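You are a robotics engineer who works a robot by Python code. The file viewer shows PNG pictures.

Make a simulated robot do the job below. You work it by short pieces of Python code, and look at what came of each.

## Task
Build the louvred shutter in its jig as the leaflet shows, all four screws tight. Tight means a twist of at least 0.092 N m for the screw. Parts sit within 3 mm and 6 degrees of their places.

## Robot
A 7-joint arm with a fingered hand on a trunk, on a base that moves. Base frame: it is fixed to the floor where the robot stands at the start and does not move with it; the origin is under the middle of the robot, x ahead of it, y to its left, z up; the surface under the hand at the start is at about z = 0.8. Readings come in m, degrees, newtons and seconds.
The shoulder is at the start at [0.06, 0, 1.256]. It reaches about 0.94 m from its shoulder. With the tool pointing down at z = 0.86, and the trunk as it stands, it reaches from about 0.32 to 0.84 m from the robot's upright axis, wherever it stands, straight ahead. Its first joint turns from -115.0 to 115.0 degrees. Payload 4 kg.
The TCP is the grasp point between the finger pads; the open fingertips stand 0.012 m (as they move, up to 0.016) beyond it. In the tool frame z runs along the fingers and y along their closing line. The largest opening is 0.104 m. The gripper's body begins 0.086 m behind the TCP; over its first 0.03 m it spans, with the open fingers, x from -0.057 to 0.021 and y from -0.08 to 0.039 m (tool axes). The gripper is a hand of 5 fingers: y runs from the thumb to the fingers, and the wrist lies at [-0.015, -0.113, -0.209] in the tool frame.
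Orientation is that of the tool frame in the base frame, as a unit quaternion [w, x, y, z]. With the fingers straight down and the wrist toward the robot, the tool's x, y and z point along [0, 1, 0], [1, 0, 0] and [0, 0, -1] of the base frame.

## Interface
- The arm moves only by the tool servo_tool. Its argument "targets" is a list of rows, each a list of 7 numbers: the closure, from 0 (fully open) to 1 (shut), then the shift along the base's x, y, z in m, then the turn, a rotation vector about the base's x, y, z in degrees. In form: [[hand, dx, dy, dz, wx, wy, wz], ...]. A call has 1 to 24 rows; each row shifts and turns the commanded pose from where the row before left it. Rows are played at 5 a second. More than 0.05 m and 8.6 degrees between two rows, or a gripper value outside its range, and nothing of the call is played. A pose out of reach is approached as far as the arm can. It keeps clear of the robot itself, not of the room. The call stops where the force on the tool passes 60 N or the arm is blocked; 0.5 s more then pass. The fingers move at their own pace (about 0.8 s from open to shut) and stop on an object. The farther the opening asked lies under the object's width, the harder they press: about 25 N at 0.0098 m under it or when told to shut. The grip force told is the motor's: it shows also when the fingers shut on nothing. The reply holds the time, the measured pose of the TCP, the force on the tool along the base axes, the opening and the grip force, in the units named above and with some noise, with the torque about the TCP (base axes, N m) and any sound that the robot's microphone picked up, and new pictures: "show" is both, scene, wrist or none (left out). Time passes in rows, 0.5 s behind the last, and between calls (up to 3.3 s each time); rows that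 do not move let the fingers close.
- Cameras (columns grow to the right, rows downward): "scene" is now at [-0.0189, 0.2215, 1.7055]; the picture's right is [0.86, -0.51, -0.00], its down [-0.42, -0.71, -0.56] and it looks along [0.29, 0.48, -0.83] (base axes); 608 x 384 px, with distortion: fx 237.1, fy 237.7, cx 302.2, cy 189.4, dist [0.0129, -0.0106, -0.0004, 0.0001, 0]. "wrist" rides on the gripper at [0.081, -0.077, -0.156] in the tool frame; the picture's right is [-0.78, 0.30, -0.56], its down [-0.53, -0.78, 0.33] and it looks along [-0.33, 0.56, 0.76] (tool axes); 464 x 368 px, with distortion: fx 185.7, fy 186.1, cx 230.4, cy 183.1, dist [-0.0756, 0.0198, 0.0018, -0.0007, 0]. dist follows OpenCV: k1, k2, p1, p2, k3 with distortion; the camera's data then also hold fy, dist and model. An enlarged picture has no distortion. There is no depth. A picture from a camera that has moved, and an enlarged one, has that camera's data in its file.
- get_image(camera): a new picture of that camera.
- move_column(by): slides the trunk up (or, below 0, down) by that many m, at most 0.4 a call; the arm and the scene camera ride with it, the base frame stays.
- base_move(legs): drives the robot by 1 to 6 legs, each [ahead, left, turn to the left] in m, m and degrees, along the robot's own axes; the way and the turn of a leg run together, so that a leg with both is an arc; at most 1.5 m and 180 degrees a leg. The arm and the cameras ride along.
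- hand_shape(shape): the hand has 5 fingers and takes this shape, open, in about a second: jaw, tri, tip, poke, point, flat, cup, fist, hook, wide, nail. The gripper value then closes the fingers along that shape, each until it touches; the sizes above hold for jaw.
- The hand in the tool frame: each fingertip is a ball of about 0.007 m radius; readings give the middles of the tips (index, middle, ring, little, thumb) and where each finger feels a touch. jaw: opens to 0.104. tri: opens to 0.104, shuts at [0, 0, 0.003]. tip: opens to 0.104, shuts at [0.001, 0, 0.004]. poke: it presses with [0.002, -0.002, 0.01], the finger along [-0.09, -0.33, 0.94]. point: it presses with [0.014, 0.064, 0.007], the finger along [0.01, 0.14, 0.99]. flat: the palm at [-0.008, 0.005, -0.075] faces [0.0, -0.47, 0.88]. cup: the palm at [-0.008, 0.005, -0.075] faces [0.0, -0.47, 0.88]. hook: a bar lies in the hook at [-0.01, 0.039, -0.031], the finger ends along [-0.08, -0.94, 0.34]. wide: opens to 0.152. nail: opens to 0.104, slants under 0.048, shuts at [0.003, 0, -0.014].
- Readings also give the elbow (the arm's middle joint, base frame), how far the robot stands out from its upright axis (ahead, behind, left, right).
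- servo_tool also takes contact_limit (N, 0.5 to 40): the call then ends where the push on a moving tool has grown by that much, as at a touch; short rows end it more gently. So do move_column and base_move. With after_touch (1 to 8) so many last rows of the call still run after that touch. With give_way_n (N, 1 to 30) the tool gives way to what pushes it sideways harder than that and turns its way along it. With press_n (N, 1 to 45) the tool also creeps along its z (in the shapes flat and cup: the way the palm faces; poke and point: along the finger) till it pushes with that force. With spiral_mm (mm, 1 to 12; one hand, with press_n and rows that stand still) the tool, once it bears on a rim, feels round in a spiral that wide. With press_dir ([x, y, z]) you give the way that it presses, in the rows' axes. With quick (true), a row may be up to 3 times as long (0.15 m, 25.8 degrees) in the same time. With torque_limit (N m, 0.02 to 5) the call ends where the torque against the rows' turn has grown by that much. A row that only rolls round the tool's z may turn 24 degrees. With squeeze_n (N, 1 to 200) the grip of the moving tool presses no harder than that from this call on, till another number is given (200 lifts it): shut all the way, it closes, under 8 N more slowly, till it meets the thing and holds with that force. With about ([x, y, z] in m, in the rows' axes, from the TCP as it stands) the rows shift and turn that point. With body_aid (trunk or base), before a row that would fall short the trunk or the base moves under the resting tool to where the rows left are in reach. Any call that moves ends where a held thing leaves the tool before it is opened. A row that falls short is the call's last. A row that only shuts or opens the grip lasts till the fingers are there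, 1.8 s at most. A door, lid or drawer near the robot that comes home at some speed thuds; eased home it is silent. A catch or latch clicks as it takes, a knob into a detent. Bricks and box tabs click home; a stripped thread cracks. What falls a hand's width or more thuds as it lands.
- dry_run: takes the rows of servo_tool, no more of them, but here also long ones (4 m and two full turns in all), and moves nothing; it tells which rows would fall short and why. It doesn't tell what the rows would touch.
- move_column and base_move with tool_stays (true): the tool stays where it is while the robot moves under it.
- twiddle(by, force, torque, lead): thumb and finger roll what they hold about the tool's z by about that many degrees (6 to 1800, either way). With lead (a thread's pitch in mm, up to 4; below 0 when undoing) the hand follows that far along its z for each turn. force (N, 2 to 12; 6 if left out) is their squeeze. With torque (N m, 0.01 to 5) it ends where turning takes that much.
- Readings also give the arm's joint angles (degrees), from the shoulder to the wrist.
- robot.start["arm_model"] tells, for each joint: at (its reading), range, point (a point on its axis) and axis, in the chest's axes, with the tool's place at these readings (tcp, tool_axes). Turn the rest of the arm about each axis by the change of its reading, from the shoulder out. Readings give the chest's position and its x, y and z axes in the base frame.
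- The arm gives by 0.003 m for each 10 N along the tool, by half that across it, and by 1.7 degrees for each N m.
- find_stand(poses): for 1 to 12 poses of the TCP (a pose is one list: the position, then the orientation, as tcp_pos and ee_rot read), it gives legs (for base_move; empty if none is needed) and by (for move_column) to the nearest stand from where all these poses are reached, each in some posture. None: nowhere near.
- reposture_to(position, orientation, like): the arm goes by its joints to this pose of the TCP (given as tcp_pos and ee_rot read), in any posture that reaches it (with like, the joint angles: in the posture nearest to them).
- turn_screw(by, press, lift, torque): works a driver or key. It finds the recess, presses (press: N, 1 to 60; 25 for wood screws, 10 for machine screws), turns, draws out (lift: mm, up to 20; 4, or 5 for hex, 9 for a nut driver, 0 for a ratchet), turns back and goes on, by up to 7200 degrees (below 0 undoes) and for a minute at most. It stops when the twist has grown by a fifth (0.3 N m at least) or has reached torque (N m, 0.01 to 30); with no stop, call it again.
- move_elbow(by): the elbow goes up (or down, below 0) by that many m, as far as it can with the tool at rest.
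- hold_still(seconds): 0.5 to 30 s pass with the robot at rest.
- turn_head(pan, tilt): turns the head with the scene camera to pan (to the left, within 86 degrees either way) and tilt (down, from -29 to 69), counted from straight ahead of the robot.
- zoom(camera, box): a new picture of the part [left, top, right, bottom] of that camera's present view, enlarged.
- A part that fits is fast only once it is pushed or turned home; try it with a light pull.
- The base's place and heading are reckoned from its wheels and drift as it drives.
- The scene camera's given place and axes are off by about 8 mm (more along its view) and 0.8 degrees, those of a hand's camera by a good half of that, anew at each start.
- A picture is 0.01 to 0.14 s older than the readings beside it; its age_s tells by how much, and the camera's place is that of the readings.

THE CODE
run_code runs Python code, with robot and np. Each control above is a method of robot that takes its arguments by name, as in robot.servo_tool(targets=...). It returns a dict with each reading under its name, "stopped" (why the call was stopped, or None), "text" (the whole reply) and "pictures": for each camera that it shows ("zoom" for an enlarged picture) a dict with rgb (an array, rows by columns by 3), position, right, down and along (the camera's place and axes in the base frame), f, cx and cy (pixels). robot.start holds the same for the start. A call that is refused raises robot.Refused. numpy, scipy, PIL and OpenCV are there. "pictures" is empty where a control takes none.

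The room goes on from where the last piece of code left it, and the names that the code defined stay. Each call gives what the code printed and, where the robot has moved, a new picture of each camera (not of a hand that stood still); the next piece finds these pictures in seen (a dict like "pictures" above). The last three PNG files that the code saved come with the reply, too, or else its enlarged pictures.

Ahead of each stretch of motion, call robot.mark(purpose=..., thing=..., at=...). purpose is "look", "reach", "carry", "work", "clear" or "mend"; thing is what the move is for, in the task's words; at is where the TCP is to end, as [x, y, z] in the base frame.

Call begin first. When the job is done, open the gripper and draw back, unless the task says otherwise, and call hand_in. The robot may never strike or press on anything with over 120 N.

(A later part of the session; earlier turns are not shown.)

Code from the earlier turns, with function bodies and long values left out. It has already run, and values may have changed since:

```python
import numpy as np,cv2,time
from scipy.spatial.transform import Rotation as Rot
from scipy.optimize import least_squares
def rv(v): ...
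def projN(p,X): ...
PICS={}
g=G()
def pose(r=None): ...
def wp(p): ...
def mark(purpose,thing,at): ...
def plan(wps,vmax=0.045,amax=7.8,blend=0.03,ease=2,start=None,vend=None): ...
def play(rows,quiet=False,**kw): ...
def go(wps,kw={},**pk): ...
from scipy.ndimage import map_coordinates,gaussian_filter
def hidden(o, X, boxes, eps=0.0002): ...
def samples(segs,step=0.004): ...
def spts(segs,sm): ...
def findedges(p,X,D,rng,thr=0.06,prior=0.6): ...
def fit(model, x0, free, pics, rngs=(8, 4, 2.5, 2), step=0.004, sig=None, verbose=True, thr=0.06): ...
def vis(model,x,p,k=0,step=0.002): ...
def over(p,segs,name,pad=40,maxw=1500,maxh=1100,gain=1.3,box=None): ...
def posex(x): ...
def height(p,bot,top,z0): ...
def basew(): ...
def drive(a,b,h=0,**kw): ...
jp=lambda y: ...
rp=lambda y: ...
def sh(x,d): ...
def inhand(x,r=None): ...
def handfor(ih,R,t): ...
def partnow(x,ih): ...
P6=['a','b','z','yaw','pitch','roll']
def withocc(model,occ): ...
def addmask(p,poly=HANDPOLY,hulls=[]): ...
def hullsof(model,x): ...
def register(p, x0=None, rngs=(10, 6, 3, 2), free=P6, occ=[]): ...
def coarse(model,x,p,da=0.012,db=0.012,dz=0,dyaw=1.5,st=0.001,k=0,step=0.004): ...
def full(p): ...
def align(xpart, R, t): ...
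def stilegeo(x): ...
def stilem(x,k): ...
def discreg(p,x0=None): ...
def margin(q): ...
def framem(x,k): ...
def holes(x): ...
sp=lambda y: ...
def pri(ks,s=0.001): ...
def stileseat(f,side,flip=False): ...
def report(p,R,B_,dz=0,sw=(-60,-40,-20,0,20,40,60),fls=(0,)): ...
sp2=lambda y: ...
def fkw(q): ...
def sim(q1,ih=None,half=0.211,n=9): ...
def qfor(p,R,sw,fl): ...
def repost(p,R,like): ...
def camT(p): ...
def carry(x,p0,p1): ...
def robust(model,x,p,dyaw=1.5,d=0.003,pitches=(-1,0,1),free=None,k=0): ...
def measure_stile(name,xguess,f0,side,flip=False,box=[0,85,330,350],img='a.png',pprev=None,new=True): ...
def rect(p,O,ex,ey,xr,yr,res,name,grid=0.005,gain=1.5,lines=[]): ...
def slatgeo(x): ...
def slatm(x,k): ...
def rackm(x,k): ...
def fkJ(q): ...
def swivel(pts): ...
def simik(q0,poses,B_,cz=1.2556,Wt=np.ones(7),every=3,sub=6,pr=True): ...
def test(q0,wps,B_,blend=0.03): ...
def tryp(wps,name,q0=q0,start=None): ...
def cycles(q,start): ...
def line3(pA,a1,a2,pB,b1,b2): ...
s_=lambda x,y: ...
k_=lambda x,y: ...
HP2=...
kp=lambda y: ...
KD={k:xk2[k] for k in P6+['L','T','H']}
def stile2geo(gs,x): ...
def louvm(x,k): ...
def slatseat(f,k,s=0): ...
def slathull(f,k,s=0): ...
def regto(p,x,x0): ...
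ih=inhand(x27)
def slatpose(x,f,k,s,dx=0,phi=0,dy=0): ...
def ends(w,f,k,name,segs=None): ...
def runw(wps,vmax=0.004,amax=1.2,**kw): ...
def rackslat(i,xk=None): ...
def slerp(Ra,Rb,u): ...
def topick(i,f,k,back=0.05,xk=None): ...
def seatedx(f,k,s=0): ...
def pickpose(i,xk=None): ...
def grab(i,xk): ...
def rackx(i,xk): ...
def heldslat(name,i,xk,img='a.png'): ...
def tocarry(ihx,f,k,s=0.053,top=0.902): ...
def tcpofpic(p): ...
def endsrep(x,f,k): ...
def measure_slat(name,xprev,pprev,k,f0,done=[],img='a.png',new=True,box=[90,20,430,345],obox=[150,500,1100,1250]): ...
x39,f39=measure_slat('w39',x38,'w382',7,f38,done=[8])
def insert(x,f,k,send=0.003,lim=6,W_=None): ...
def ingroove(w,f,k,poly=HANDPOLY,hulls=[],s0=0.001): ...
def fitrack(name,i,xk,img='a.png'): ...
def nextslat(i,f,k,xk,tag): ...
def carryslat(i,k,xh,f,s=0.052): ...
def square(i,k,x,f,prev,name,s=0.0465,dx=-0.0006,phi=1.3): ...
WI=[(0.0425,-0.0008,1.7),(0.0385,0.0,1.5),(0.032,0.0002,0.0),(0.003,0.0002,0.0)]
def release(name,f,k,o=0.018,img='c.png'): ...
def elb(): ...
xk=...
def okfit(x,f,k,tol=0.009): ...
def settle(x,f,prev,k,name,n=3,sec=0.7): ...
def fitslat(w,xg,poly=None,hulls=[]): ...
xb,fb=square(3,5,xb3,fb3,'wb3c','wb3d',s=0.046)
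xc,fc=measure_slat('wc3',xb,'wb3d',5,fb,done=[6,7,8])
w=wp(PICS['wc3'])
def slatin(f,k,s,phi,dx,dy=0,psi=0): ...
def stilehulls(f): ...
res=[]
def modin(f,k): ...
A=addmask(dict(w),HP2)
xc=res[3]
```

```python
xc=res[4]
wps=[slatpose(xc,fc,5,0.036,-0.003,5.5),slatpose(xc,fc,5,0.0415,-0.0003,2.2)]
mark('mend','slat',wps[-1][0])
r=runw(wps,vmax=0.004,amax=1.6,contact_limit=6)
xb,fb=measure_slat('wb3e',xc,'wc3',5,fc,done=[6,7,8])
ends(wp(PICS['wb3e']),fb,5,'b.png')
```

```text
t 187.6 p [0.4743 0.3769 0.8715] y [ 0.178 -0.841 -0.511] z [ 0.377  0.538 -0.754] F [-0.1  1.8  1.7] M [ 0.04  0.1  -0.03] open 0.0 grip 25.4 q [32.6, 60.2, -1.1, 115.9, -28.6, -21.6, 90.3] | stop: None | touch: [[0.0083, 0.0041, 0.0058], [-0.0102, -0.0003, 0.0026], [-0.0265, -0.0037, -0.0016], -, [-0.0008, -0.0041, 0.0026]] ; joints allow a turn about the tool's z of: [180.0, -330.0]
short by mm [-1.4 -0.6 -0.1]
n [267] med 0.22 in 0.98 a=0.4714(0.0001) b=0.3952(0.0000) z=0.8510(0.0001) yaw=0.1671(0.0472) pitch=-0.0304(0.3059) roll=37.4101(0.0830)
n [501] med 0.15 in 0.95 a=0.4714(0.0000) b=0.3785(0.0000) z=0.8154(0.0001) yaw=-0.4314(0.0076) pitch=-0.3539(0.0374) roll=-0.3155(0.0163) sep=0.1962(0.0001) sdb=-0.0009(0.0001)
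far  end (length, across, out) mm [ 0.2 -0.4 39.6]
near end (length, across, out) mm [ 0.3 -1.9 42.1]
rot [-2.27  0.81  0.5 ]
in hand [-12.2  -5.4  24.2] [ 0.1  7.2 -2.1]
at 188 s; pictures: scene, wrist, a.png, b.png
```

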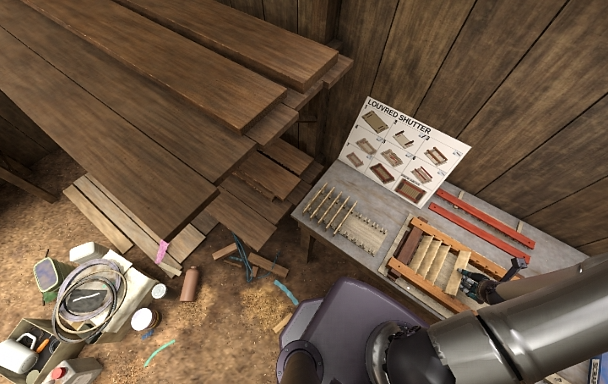

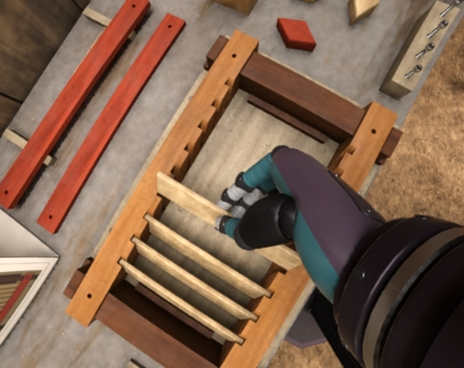

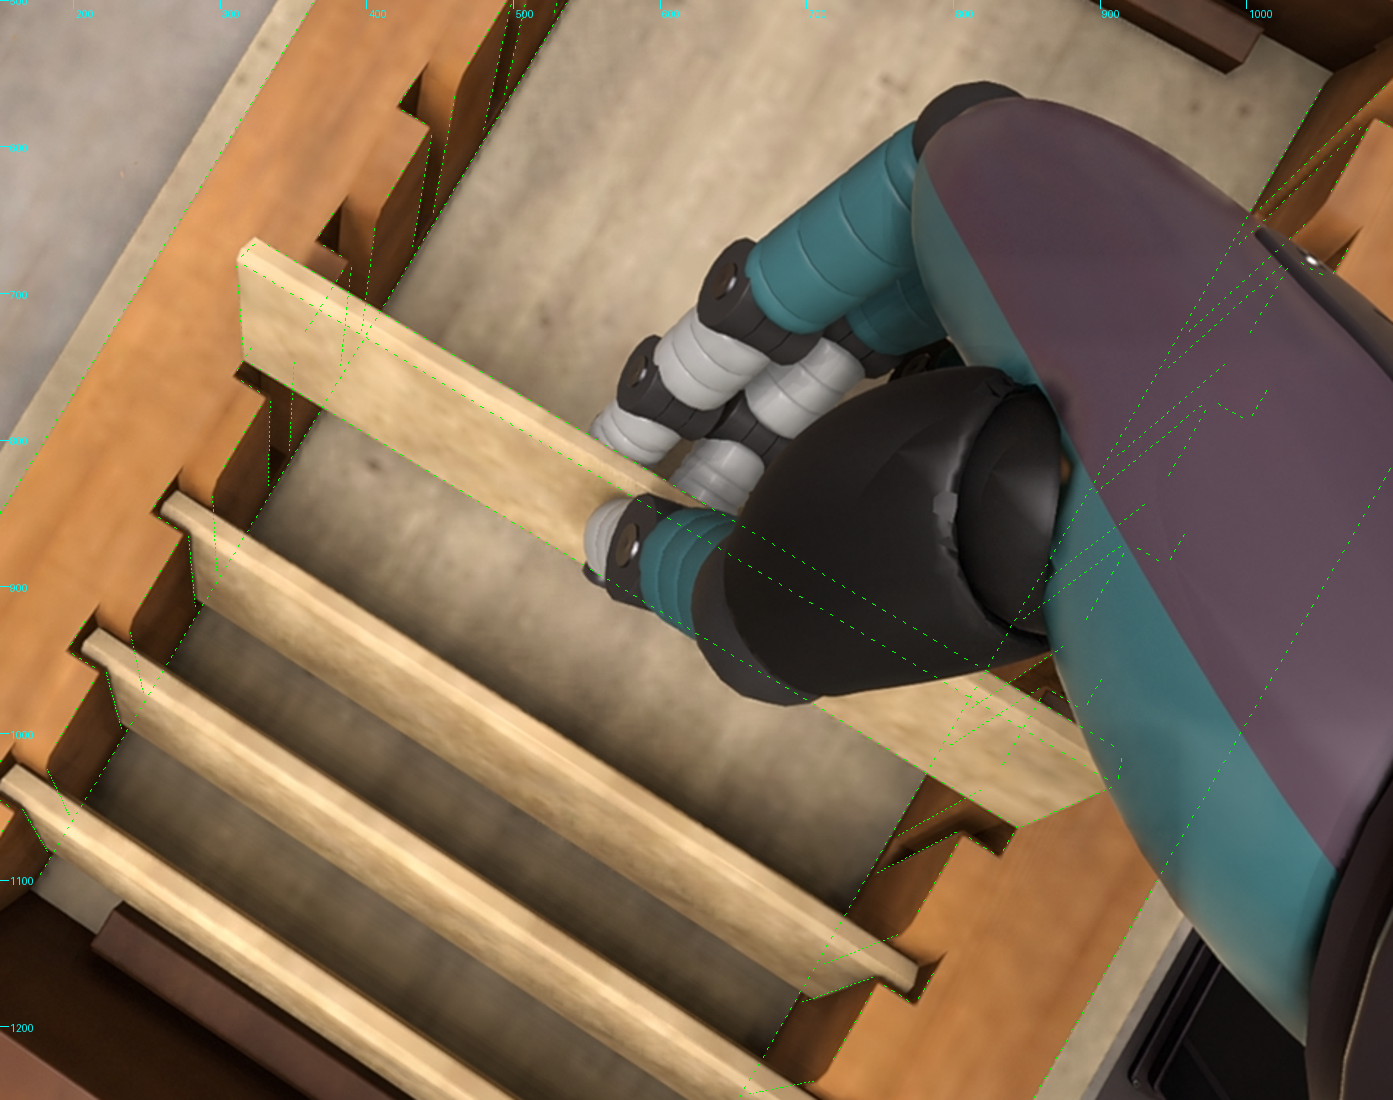

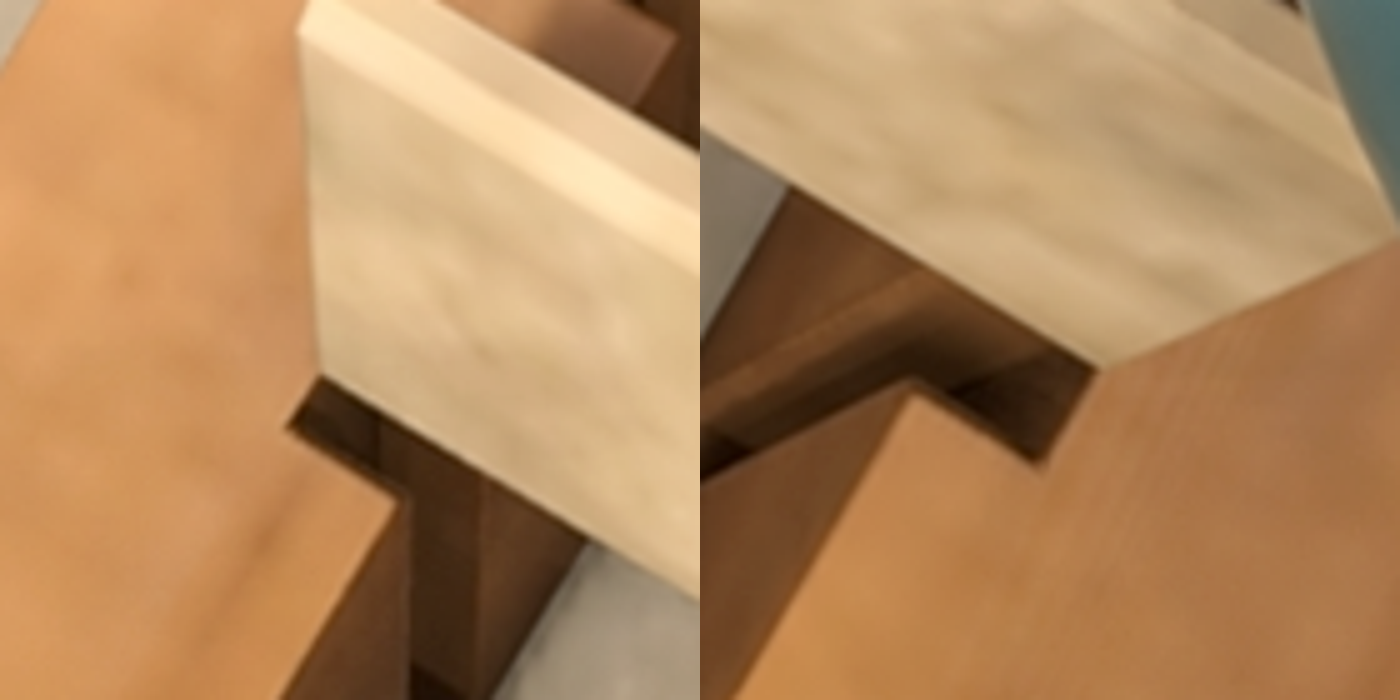

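```python
r=insert(xb,fb,5,W_=[(0.0385,0.0005,0.8),(0.032,0.0005,0.0),(0.003,0.0005,0.0)])
xc,fc=measure_slat('wc3b',xb,'wb3e',5,fb,done=[6,7,8])
```

```text
t 190.2 p [0.4759 0.4016 0.8425] y [ 0.165 -0.825 -0.541] z [ 0.391  0.558 -0.732] F [-2.   1.4  1.3] M [ 0.03  0.05 -0.05] open 0.0 grip 24.8 q [30.2, 65.5, -0.7, 114.6, -24.5, -25.0, 90.1] | stop: None | touch: [[0.0076, 0.0033, 0.0048], [-0.0102, -0.0005, 0.0034], [-0.0263, -0.0029, -0.0014], -, [-0.0006, -0.0044, 0.0033]] ; joints allow a turn about the tool's z of: [180.0, -350.0]
short by mm (slat axes) [ 1.3  0.5 -0.3] F [-2.   1.9  0.2]
n [248] med 0.25 in 0.94 a=0.4735(0.0001) b=0.4192(0.0000) z=0.8207(0.0002) yaw=-0.5425(0.0672) pitch=-0.2747(0.3255) roll=39.3308(0.0790)
n [479] med 0.16 in 0.94 a=0.4708(0.0000) b=0.3778(0.0001) z=0.8146(0.0001) yaw=-0.3657(0.0072) pitch=-0.2992(0.0409) roll=-0.2652(0.0137) sep=0.1961(0.0001) sdb=-0.0009(0.0001)
far  end (length, across, out) mm [ 2.5 -0.8  2.2]
near end (length, across, out) mm [ 2.5 -1.   2.4]
rot [-0.4   0.09  0.06]
in hand [-12.9  -3.1  24.9] [-0.1  7.4 -1.8]
at 190 s; pictures: scene, wrist, a.png
```

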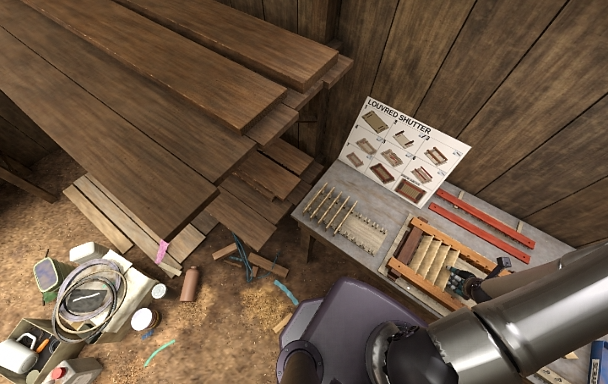

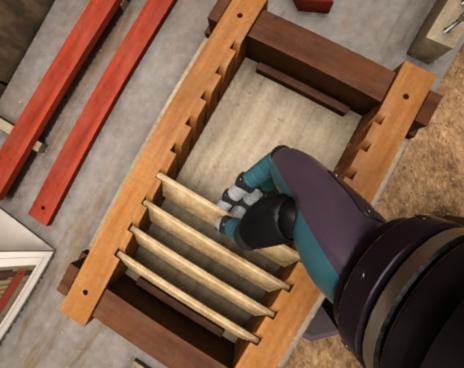

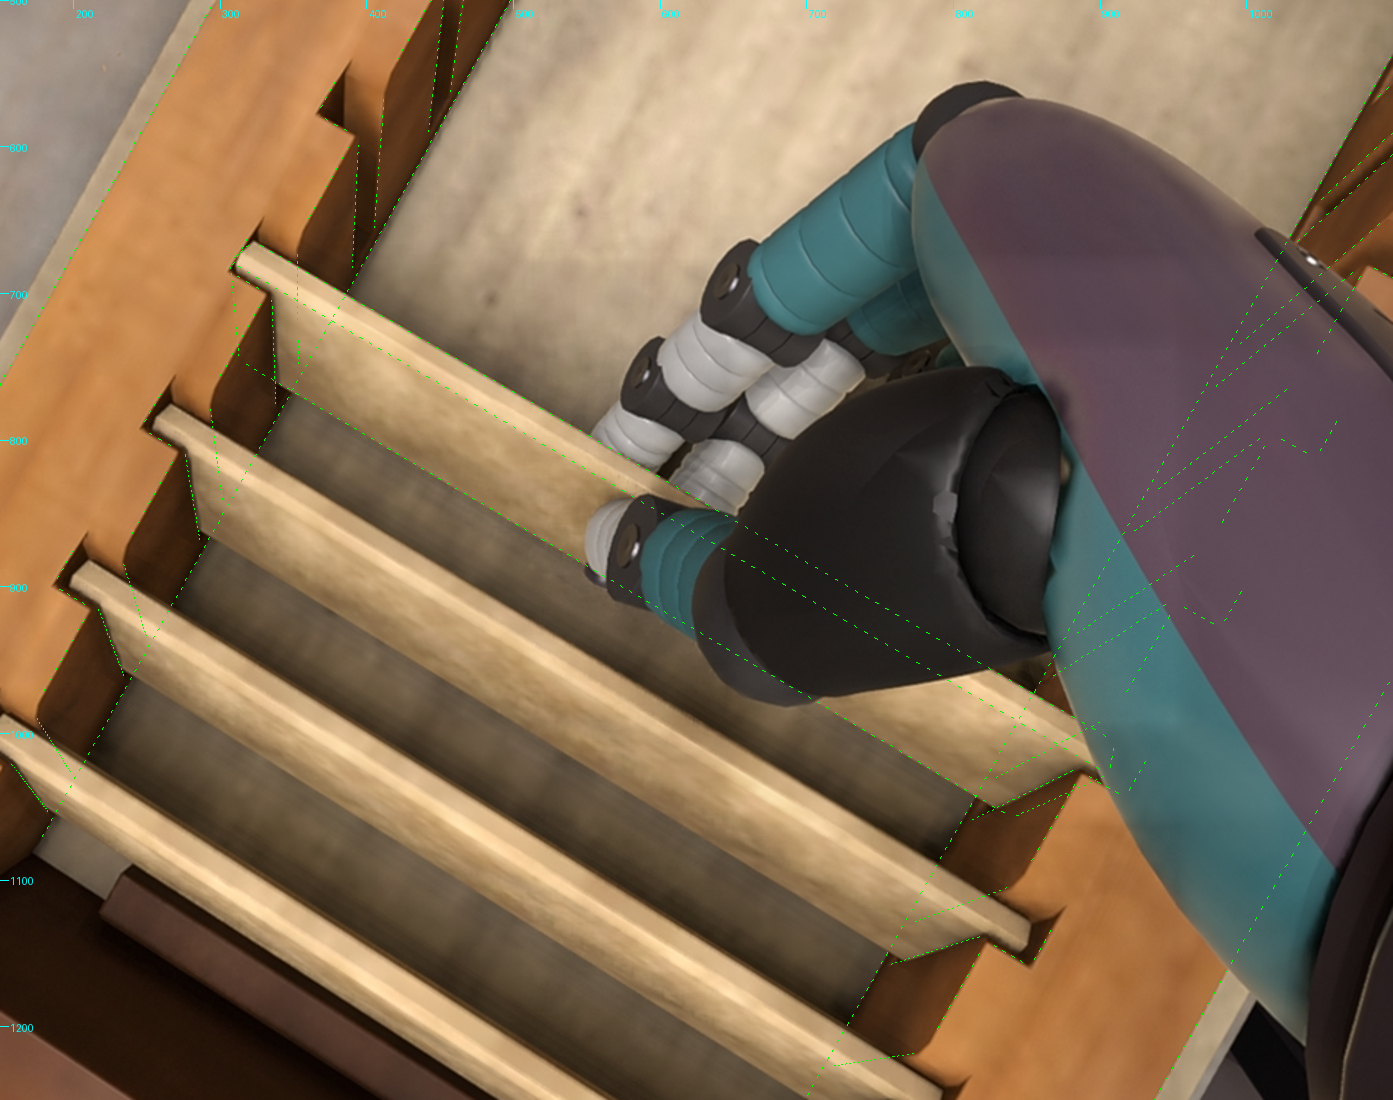

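```python
def insert(x,f,k,send=0.003,lim=5,W_=None):
    W_=W_ or [(0.0435,-0.0007,2.3,-0.0007),(0.0405,-0.0005,2.3,-0.0007),(0.040,0.0008,2.0,-0.0007),(0.036,0.0009,1.0,-0.0006),(0.031,0.0004,0,0),(send,0.0004,0,0)]
    wps=[slatpose(x,f,k,s,dx,phi,dy) for s,dx,phi,dy in W_]
    mark('work','slat',wps[-1][0])
    p0,R0=pose();rows=[];st=(p0,R0)
    for i,wpt in enumerate(wps):
        rows+=plan([wpt],start=st,vmax=0.0045 if i<len(wps)-1 else 0.005,amax=1.4,ease=0);st=wpt
    r=play(rows,contact_limit=lim);Rs,ts=slatseat(f,k)
    print('short by mm (slat axes)',(1000*Rs.T@(pose()[0]-wps[-1][0])).round(1),'F',(Rs.T@g.Rw@np.array(r['ft_force'])).round(1));return r
xs,fd=release('wd3',fc,5)
if abs(xs['s'])<0.0015 and abs(xs['phi'])<1.0:
    xk,xh=nextslat(4,fd,5,xk,'');print('elbow',elb(),inhand(xh)[1])
```

```text
t 191.6 p [0.4772 0.4012 0.842 ] y [ 0.167 -0.825 -0.539] z [ 0.394  0.558 -0.731] F [0.2 0.5 0. ] M [-0.01 -0.02  0.01] open 0.0199 grip 0.0 q [30.2, 65.6, -0.8, 114.6, -24.5, -25.3, 90.0] | stop: None | mean force: [-1.11, -0.22, 0.52] ; joints allow a turn about the tool's z of: [180.0, -350.0]
n [479] med 0.18 in 0.93 a=0.4716(0.0000) b=0.3787(0.0000) z=0.8149(0.0000) yaw=-0.3887(0.0072) pitch=-0.2871(0.0298) roll=-0.2428(0.0136)
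groove 5 far/near out mm 0.2 0.7
t 195.8 p [0.435  0.8048 0.8569] y [ 0.153 -0.986  0.073] z [ 0.221 -0.038 -0.974] F [-0.1  0.4 -0.4] M [ 0.04 -0.03  0.03] open 0.0229 grip 0.1 q [-92.6, 90.6, -54.9, 87.3, 35.7, 53.5, 123.0] | stop: None | joints allow a turn about the tool's z of: [90.0, -170.0]
n [362] med 0.47 in 0.89 a=0.4333(0.0001) b=0.6554(0.0000) z=0.8093(0.0001) yaw=-0.2473(0.0178)
to pick mm [  3.  -1. -21.]
t 197.2 p [0.4378 0.8019 0.8364] y [ 0.154 -0.985  0.081] z [ 0.225 -0.044 -0.973] F [ 0.7 -0.2 -0.1] M [-0.   -0.01 -0.01] open 0.0229 grip 0.0 q [-91.5, 93.5, -54.0, 84.7, 35.9, 53.1, 124.6] | stop: None | joints allow a turn about the tool's z of: [90.0, -150.0]
t 199.6 p [0.4377 0.8033 0.8362] y [ 0.156 -0.984  0.083] z [ 0.226 -0.046 -0.973] F [ 0.9 -1.2 -0.4] M [-0.08  0.    0.09] open 0.0005 grip 24.8 q [-91.7, 93.5, -54.0, 84.8, 35.9, 53.1, 124.6] | stop: None | mean force: [0.35, -0.41, 0.05] ; touch: [[0.0063, 0.0031, 0.0038], [-0.0107, 0.0005, 0.0023], [-0.0261, -0.0035, 0.0003], -, [0.0012, -0.0038, 0.0012]] ; joints allow a turn about the tool's z of: [90.0, -150.0]
touch [[0.0063, 0.0031, 0.0038], [-0.0107, 0.0005, 0.0023], [-0.0261, -0.0035, 0.0003], None, [0.0012, -0.0038, 0.0012]]
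n [85] med 0.41 in 0.93 a=0.4363(0.0002) b=0.8029(0.0002) z=0.8106(0.0003) yaw=-0.8763(0.3796) pitch=0.2966(0.6658) roll=1.4218(0.2084)
elbow [0.075 0.891 1.236] [-0.007  -0.002   0.0246]
at 200 s; pictures: scene, wrist, c.png, a.png, b.png
```

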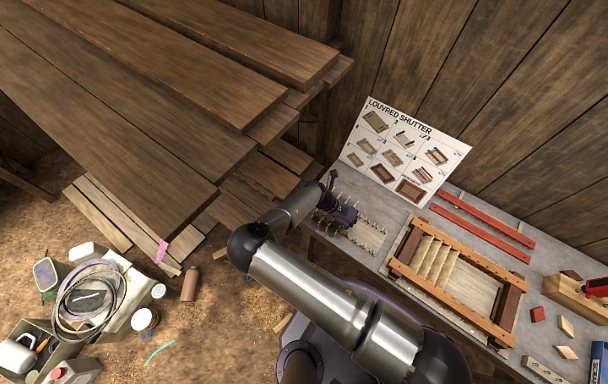

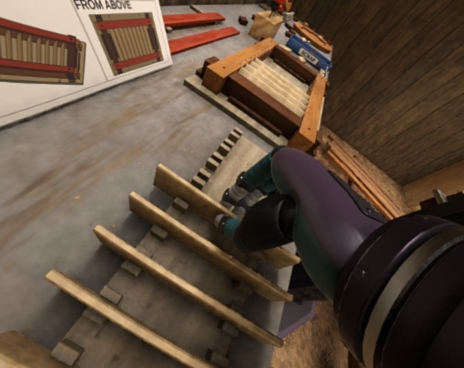

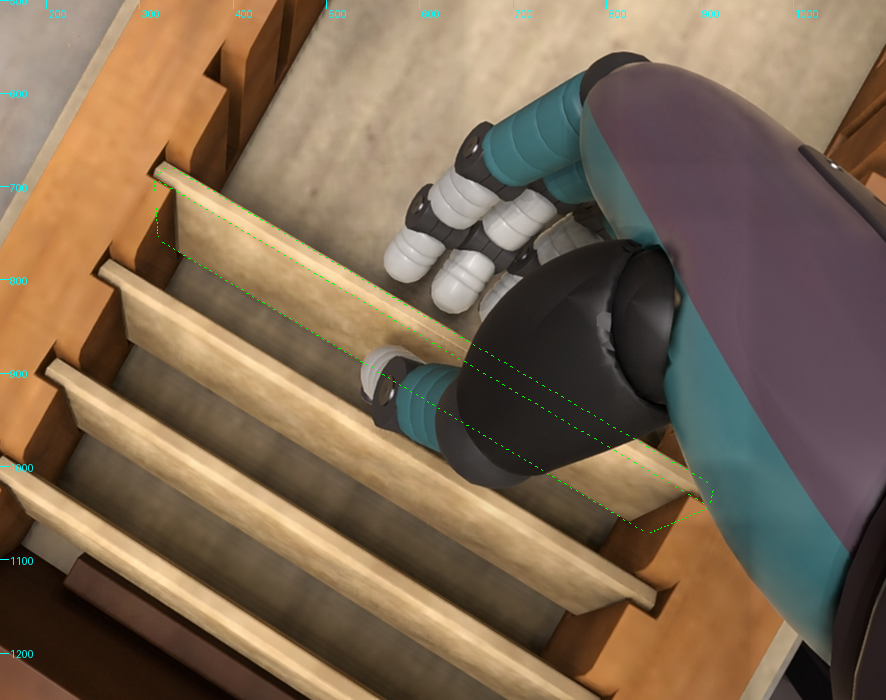

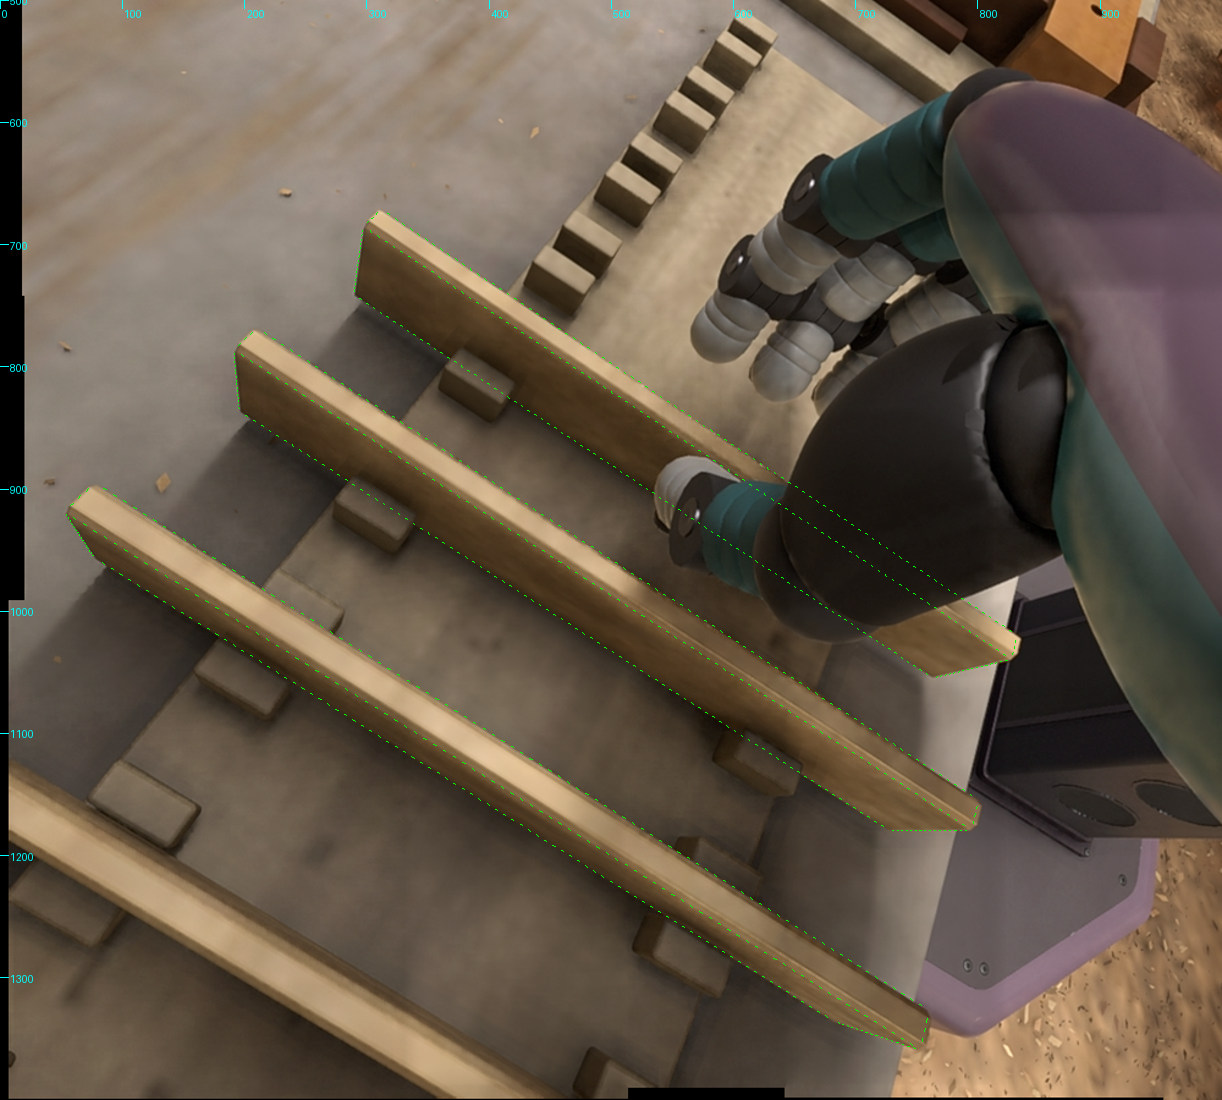

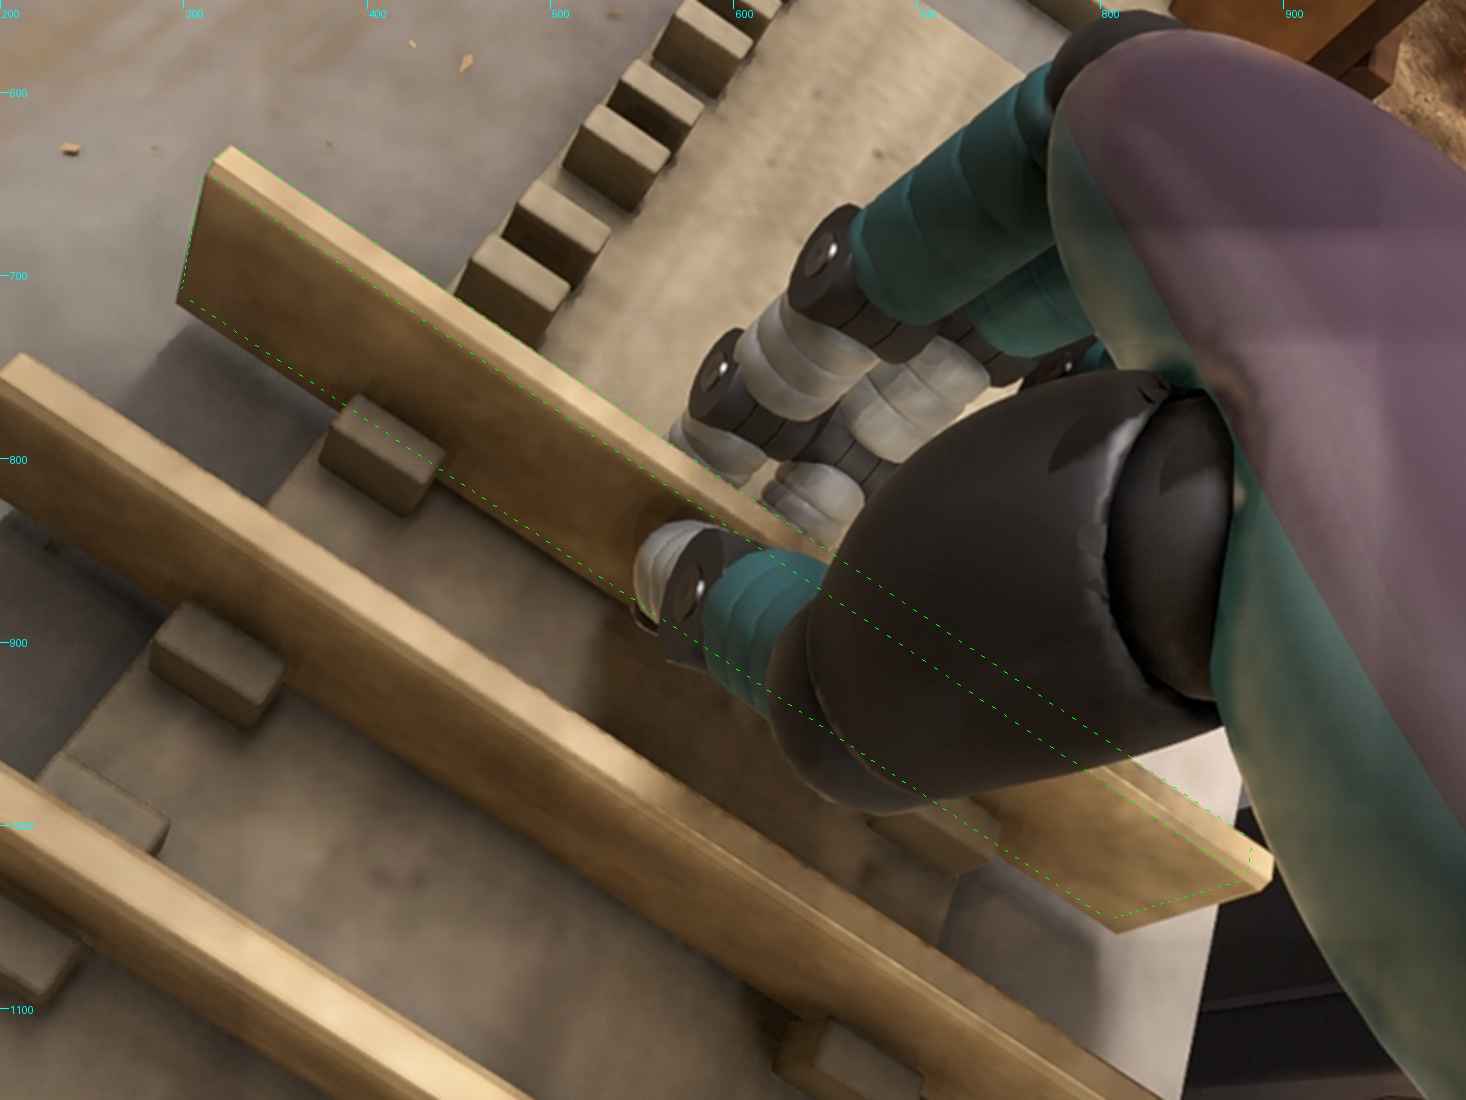

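```python
def carryslat(i,k,xh,f,s=0.054):
    ihx=inhand(xh);ihx=(ih[0]@rv([1.6,-1.3,-2.3]),ihx[1])
    wps=tocarry(ihx,f,k,s=s)
    mark('carry','slat',wps[-1][0])
    r=go(wps,blend=0.014)
    return measure_slat('wa%d'%i,xh,'wg%d'%i,k,f,done=list(range(k+1,9)))
xh=fitslat(wp(PICS['wg4']),rackx(4,xk),hulls=hullsof(slatm,rackx(5,xk)));print(inhand(xh)[1])
xa,fa=carryslat(4,4,xh,fd)
```

```text
n [245] med 0.13 in 0.93 a=0.4363(0.0001) b=0.8037(0.0001) z=0.8090(0.0002) yaw=-0.4484(0.1437) pitch=-0.3447(0.2510) roll=4.6809(0.0925)
[-0.0072 -0.0029  0.0261]
t 203.7 p [0.4728 0.3376 0.8833] y [ 0.186 -0.818 -0.544] z [ 0.248  0.575 -0.78 ] F [ 1.3 -0.2 -0.1] M [-0.01 -0.   -0.05] open 0.0002 grip 24.7 q [48.6, 58.4, 12.2, 109.1, -20.5, -1.7, 66.9] | stop: None | touch: [[0.006, 0.0036, 0.0039], [-0.0101, -0.0009, 0.0033], [-0.0271, -0.0024, -0.0014], -, [-0.001, -0.0041, 0.002]] ; joints allow a turn about the tool's z of: [160.0, -360.0]
n [261] med 0.35 in 0.88 a=0.4715(0.0001) b=0.3582(0.0001) z=0.8607(0.0002) yaw=-0.2285(0.0628) pitch=-1.2623(0.3341) roll=42.7991(0.1076)
n [414] med 0.12 in 0.96 a=0.4717(0.0000) b=0.3793(0.0000) z=0.8144(0.0001) yaw=-0.3567(0.0097) pitch=-0.2907(0.0430) roll=-0.1676(0.0227) sep=0.1961(0.0001) sdb=-0.0005(0.0001)
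far  end (length, across, out) mm [ 0.3  2.6 53.4]
near end (length, across, out) mm [ 0.3  0.  51.7]
rot [ 2.97 -0.53  0.87]
in hand [-8.1 -4.8 29.1] [ 4.4 -1.9 -1.3]
at 204 s; pictures: scene, wrist, a.png
```

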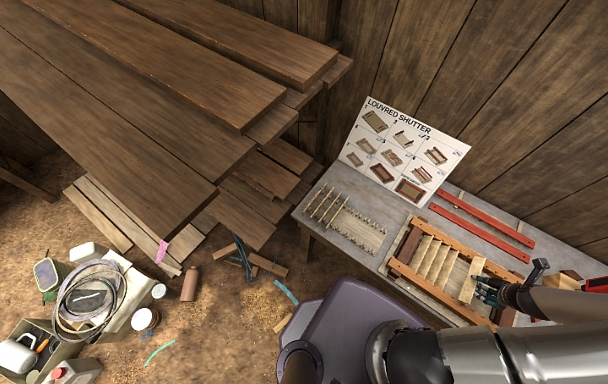

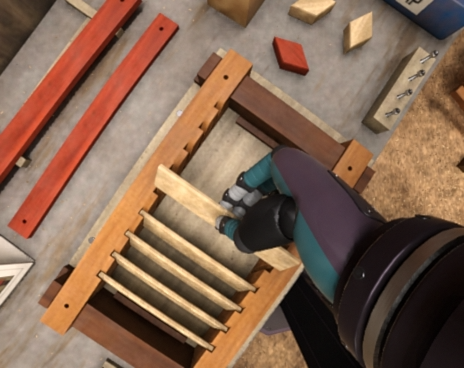

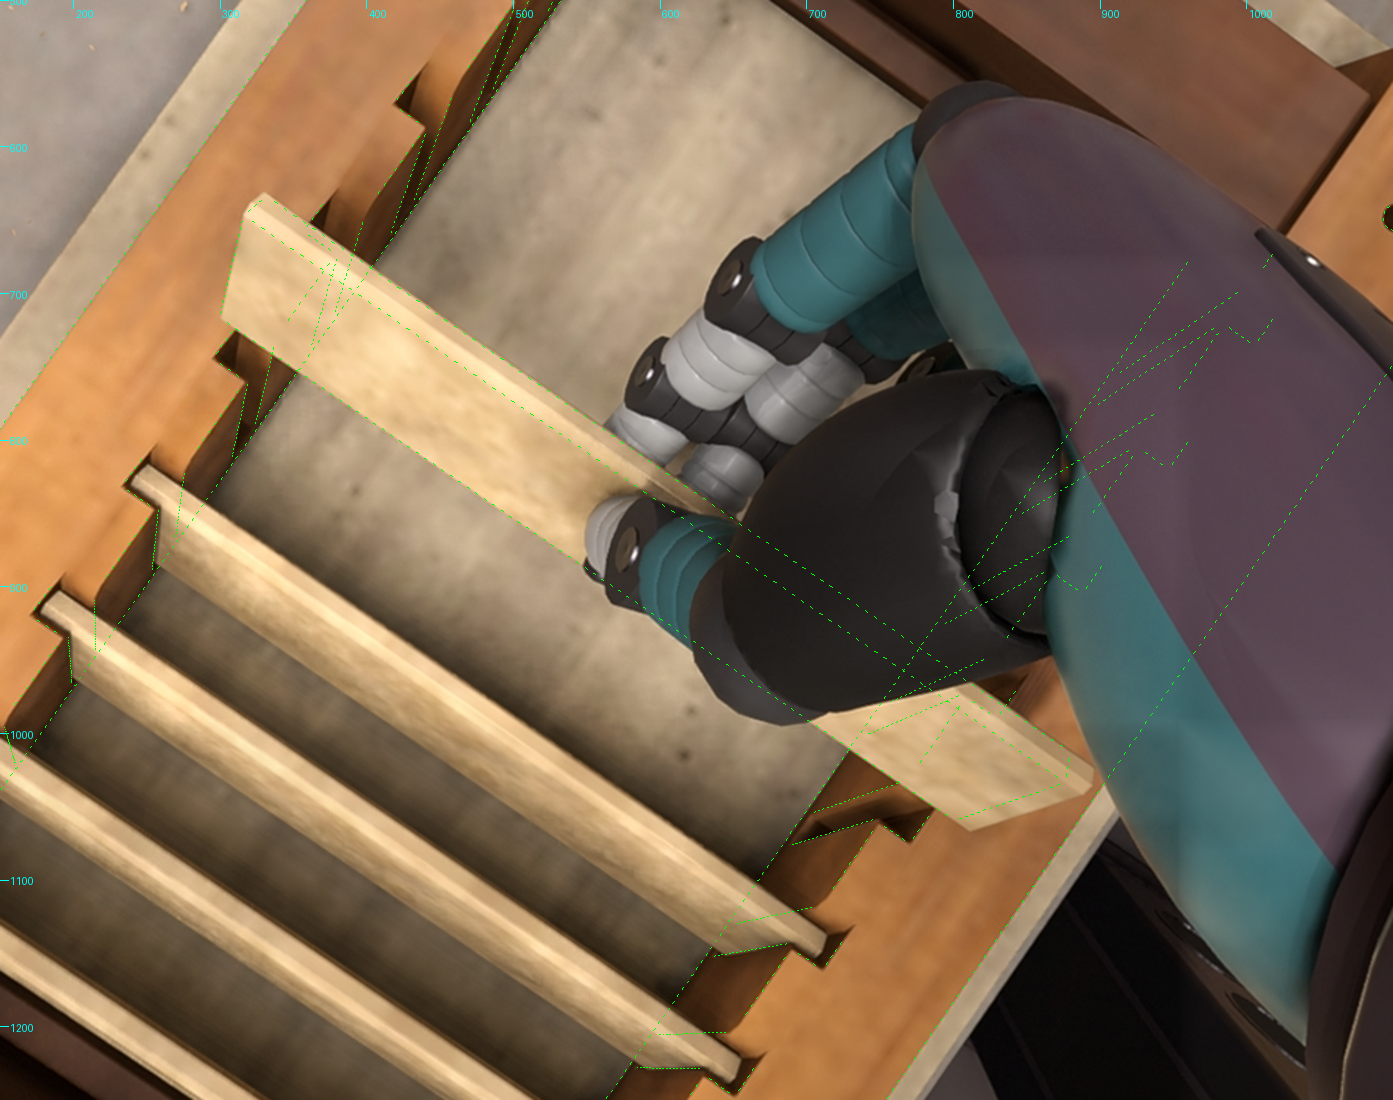

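```python
import io,contextlib,re
def fitq(*a,**k):
    s=io.StringIO()
    with contextlib.redirect_stdout(s): x=fit(*a,**k)
    m=re.search(r'n \[([\d ,]+)\] med ([\d.]+) in ([\d.]+)',s.getvalue())
    n=sum(int(v) for v in re.findall(r'\d+',m.group(1)))
    return x,n*float(m.group(3))-60*float(m.group(2)),s.getvalue()
def fitslat(w,xg,poly=None,hulls=[]):
    A=addmask(dict(w),HP2 if poly is None else poly,hulls=hulls)
    with contextlib.redirect_stdout(io.StringIO()):
        x1=robust(slatm,xg,A,dyaw=3.0,d=0.003,pitches=(-3,-1.5,0,1.5,3))
    C=np.array(w['position']);out=[]
    R1,t1=posex(x1);far=t1+R1@[0.0878,0,0.016];near=t1+R1@[-0.0878,0,0.016]
    for dd in (0,-0.004,0.004,-0.008):
        for dl in (0,-0.002,0.002):
            u=(t1-C)/np.linalg.norm(t1-C);t2=t1+u*dd+R1[:,0]*dl
            try: out.append(fitq(slatm,dict(x1,a=t2[0],b=t2[1],z=t2[2]),P6,[A],rngs=(12,7,4,2),step=0.0015))
            except Exception as e: pass
    out.sort(key=lambda o:-o[1]);print(out[0][2].strip(),'| scores',[int(o[1]) for o in out]);return out[0][0]
import time;t0=time.time()
w=wp(PICS['wa4']);xa=fitslat(w,xa);print(time.time()-t0);endsrep(xa,fa,4)
over(w,vis(slatm,xa,w,step=0.001),'a.png',box=[250,600,950,1120],gain=1.0)
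```

```text
n [272] med 0.28 in 0.98 a=0.4687(0.0001) b=0.3564(0.0001) z=0.8688(0.0002) yaw=-0.2433(0.0593) pitch=-1.3651(0.3254) roll=41.1357(0.0930) | scores [249, 246, 246, 246, 245, 245, 245, 245, 245, 243, 236, 224]
5.180018424987793
far  end (length, across, out) mm [-2.4  6.5 61. ]
near end (length, across, out) mm [-2.4  3.7 59. ]
rot [ 1.31 -0.63  0.92]
at 204 s; pictures: a.png
```

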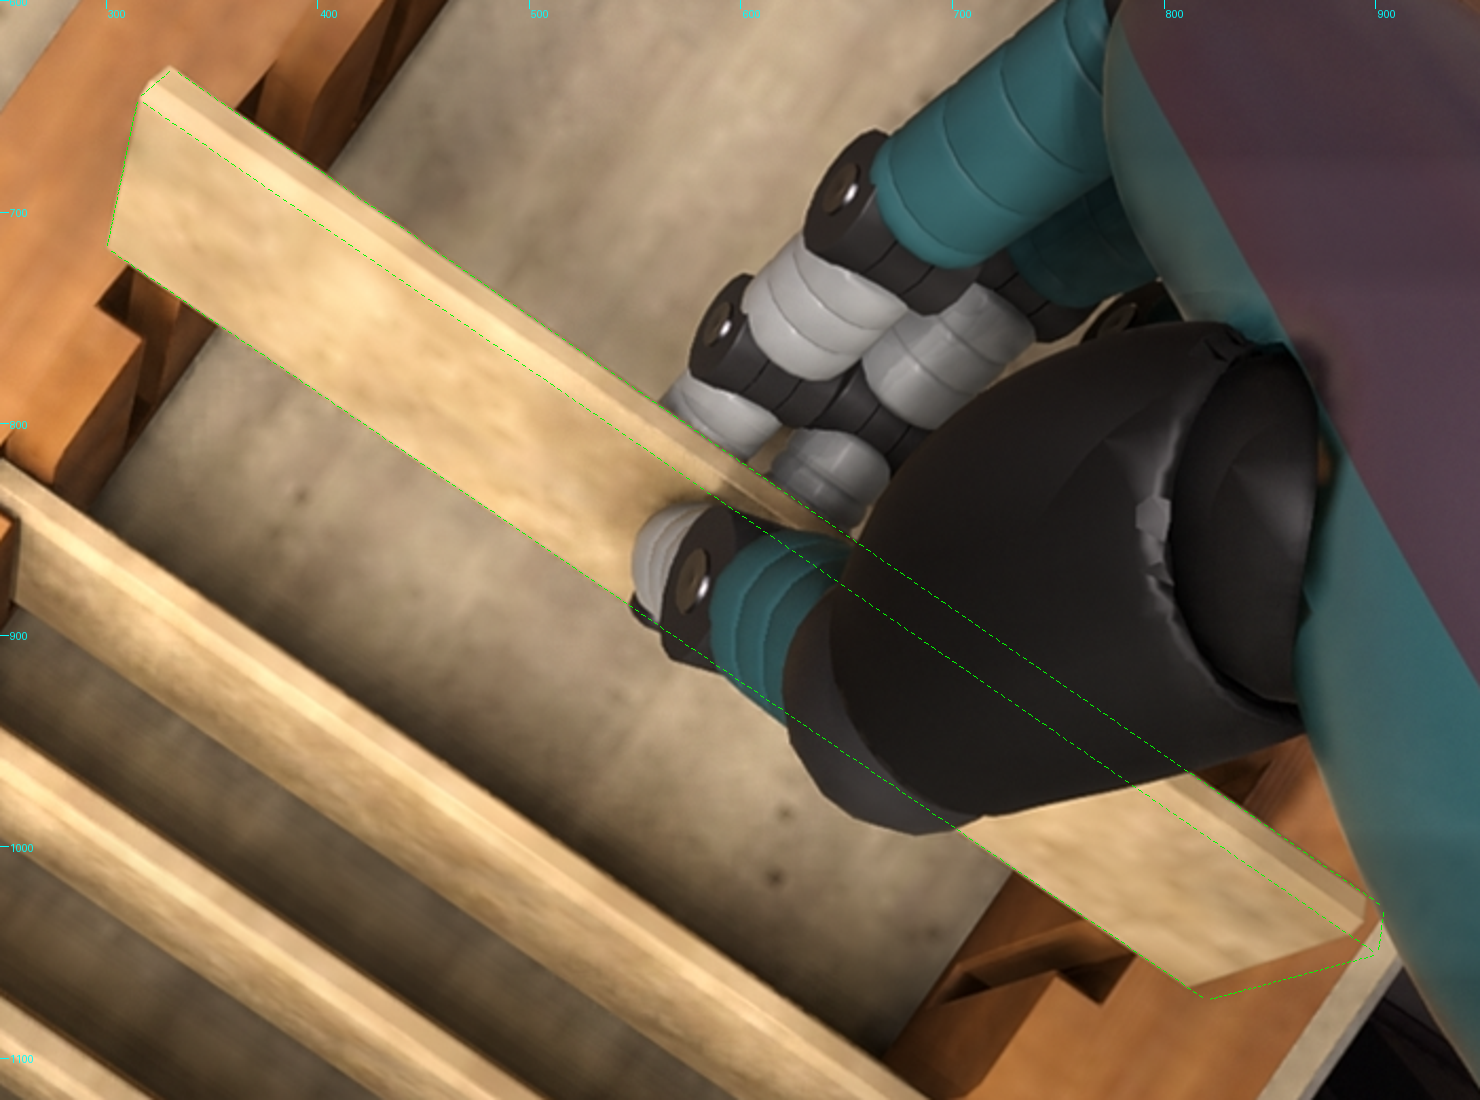

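```python
def endedges(A,x,rng=22):
    R,t=posex(x);Bc=gaussian_filter(A['rgb'][...,2].astype(np.float32),1.0);out=[]
    for sgn in (1,-1):
        Xl=np.array([[sgn*x['L']/2,x['T']/2,z] for z in np.linspace(0.004,0.029,14)]);X=Xl@R.T+t
        uv=projN(A,X);tt=projN(A,X+R[:,2]*1e-3)-uv;tt/=np.linalg.norm(tt,axis=1,keepdims=True);n=np.stack([-tt[:,1],tt[:,0]],1)
        o=projN(A,X+sgn*R[:,0]*1e-3)-uv;n*=np.sign((n*o).sum(1))[:,None]
        s=np.arange(-rng,rng+.01,0.25);Q=uv[:,None]+n[:,None]*s[None,:,None]
        pr=map_coordinates(Bc,[Q[...,1],Q[...,0]],order=1,mode='nearest');gr=pr[:,:-8]-pr[:,8:]
        j=gr.argmax(1);off=s[4:-4][j];E=uv+n*off[:,None];Ei=np.round(E).astype(int)
        ok=(gr.max(1)>8)&~A['mask'][Ei[:,1],Ei[:,0]]
        if ok.sum()>=4:
            z=np.arange(14);c=np.polyfit(z[ok],off[ok],1) if np.ptp(off[ok])<3 else [0,np.median(off[ok])]
            ok&=abs(off-np.polyval(c,z))<2.0
        out.append((Xl[ok],E[ok],n[ok]))
    return out
def fitslat2(A,x):
    x=dict(x)
    for rng,er in((6,24),(4,12),(2.5,5),(2,3)):
        R,t=posex(x);segs,boxes=slatgeo(x);segs=[s_ for s_ in segs if abs(s_[0][0]-s_[1][0])>0.1]
        sm=samples(segs,0.002);X,D=spts(segs,sm);h=hidden(R.T@(A['position']-t),X,boxes);X,D=X[~h],D[~h]
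        E,n,ok=findedges(A,X@R.T+t,D@R.T,rng);ob=[(X[ok],E[ok],n[ok],1.0)]+[(*e,2.0) for e in endedges(A,x,er) if len(e[0])]
        def res(v):
            R,t=posex(dict(x,**dict(zip(P6,v))));return np.concatenate([wt*((projN(A,X_@R.T+t)-E_)*n_).sum(1) for X_,E_,n_,wt in ob])
        s=least_squares(res,[x[k] for k in P6],loss='soft_l1',f_scale=max(0.6,rng/4),x_scale='jac');x.update(zip(P6,s.x))
    n0=len(ob[0][0]);print('slat fit: long',n0,np.median(abs(s.fun[:n0])).round(2),'ends',[len(o[0]) for o in ob[1:]],np.median(abs(s.fun[n0:])/2).round(2))
    return x
def fitslat(w,xg,poly=None,hulls=[]):
    A=addmask(dict(w),HP2 if poly is None else poly,hulls=hulls)
    with contextlib.redirect_stdout(io.StringIO()):
        x1=robust(slatm,xg,A,dyaw=3.0,d=0.003,pitches=(-3,-1.5,0,1.5,3))
    return fitslat2(A,x1)
w=wp(PICS['wa4']);xa2=fitslat(w,xa);endsrep(xa2,fa,4)
xa=fitslat(w,carry(xh,wp(PICS['wg4']),w));endsrep(xa,fa,4)
over(w,vis(slatm,xa,w,step=0.001),'a.png',box=[250,600,950,1120],gain=1.0)
print('check on earlier ones')
endsrep(fitslat(wp(PICS['w39']),x39),f39,7)
endsrep(fitslat(wp(PICS['wb3e']),xb),fb,5)
```

```text
slat fit: long 172 0.25 ends [14, 14] 0.24
far  end (length, across, out) mm [-1.   4.4 56.9]
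near end (length, across, out) mm [-1.   1.9 55.4]
rot [ 2.26 -0.45  0.81]
slat fit: long 172 0.27 ends [14, 14] 0.28
far  end (length, across, out) mm [-1.   4.3 56.7]
near end (length, across, out) mm [-1.   2.  55.5]
rot [ 2.27 -0.39  0.77]
check on earlier ones
slat fit: long 165 0.29 ends [14, 14] 0.27
far  end (length, across, out) mm [ 0.2 -0.4 43.8]
near end (length, across, out) mm [ 0.2 -1.4 47.9]
rot [0.24 1.32 0.32]
slat fit: long 168 0.21 ends [14, 14] 0.26
far  end (length, across, out) mm [ 0.3 -0.4 39.6]
near end (length, across, out) mm [ 0.3 -1.9 42.1]
rot [-2.25  0.79  0.51]
at 204 s; pictures: a.png
```

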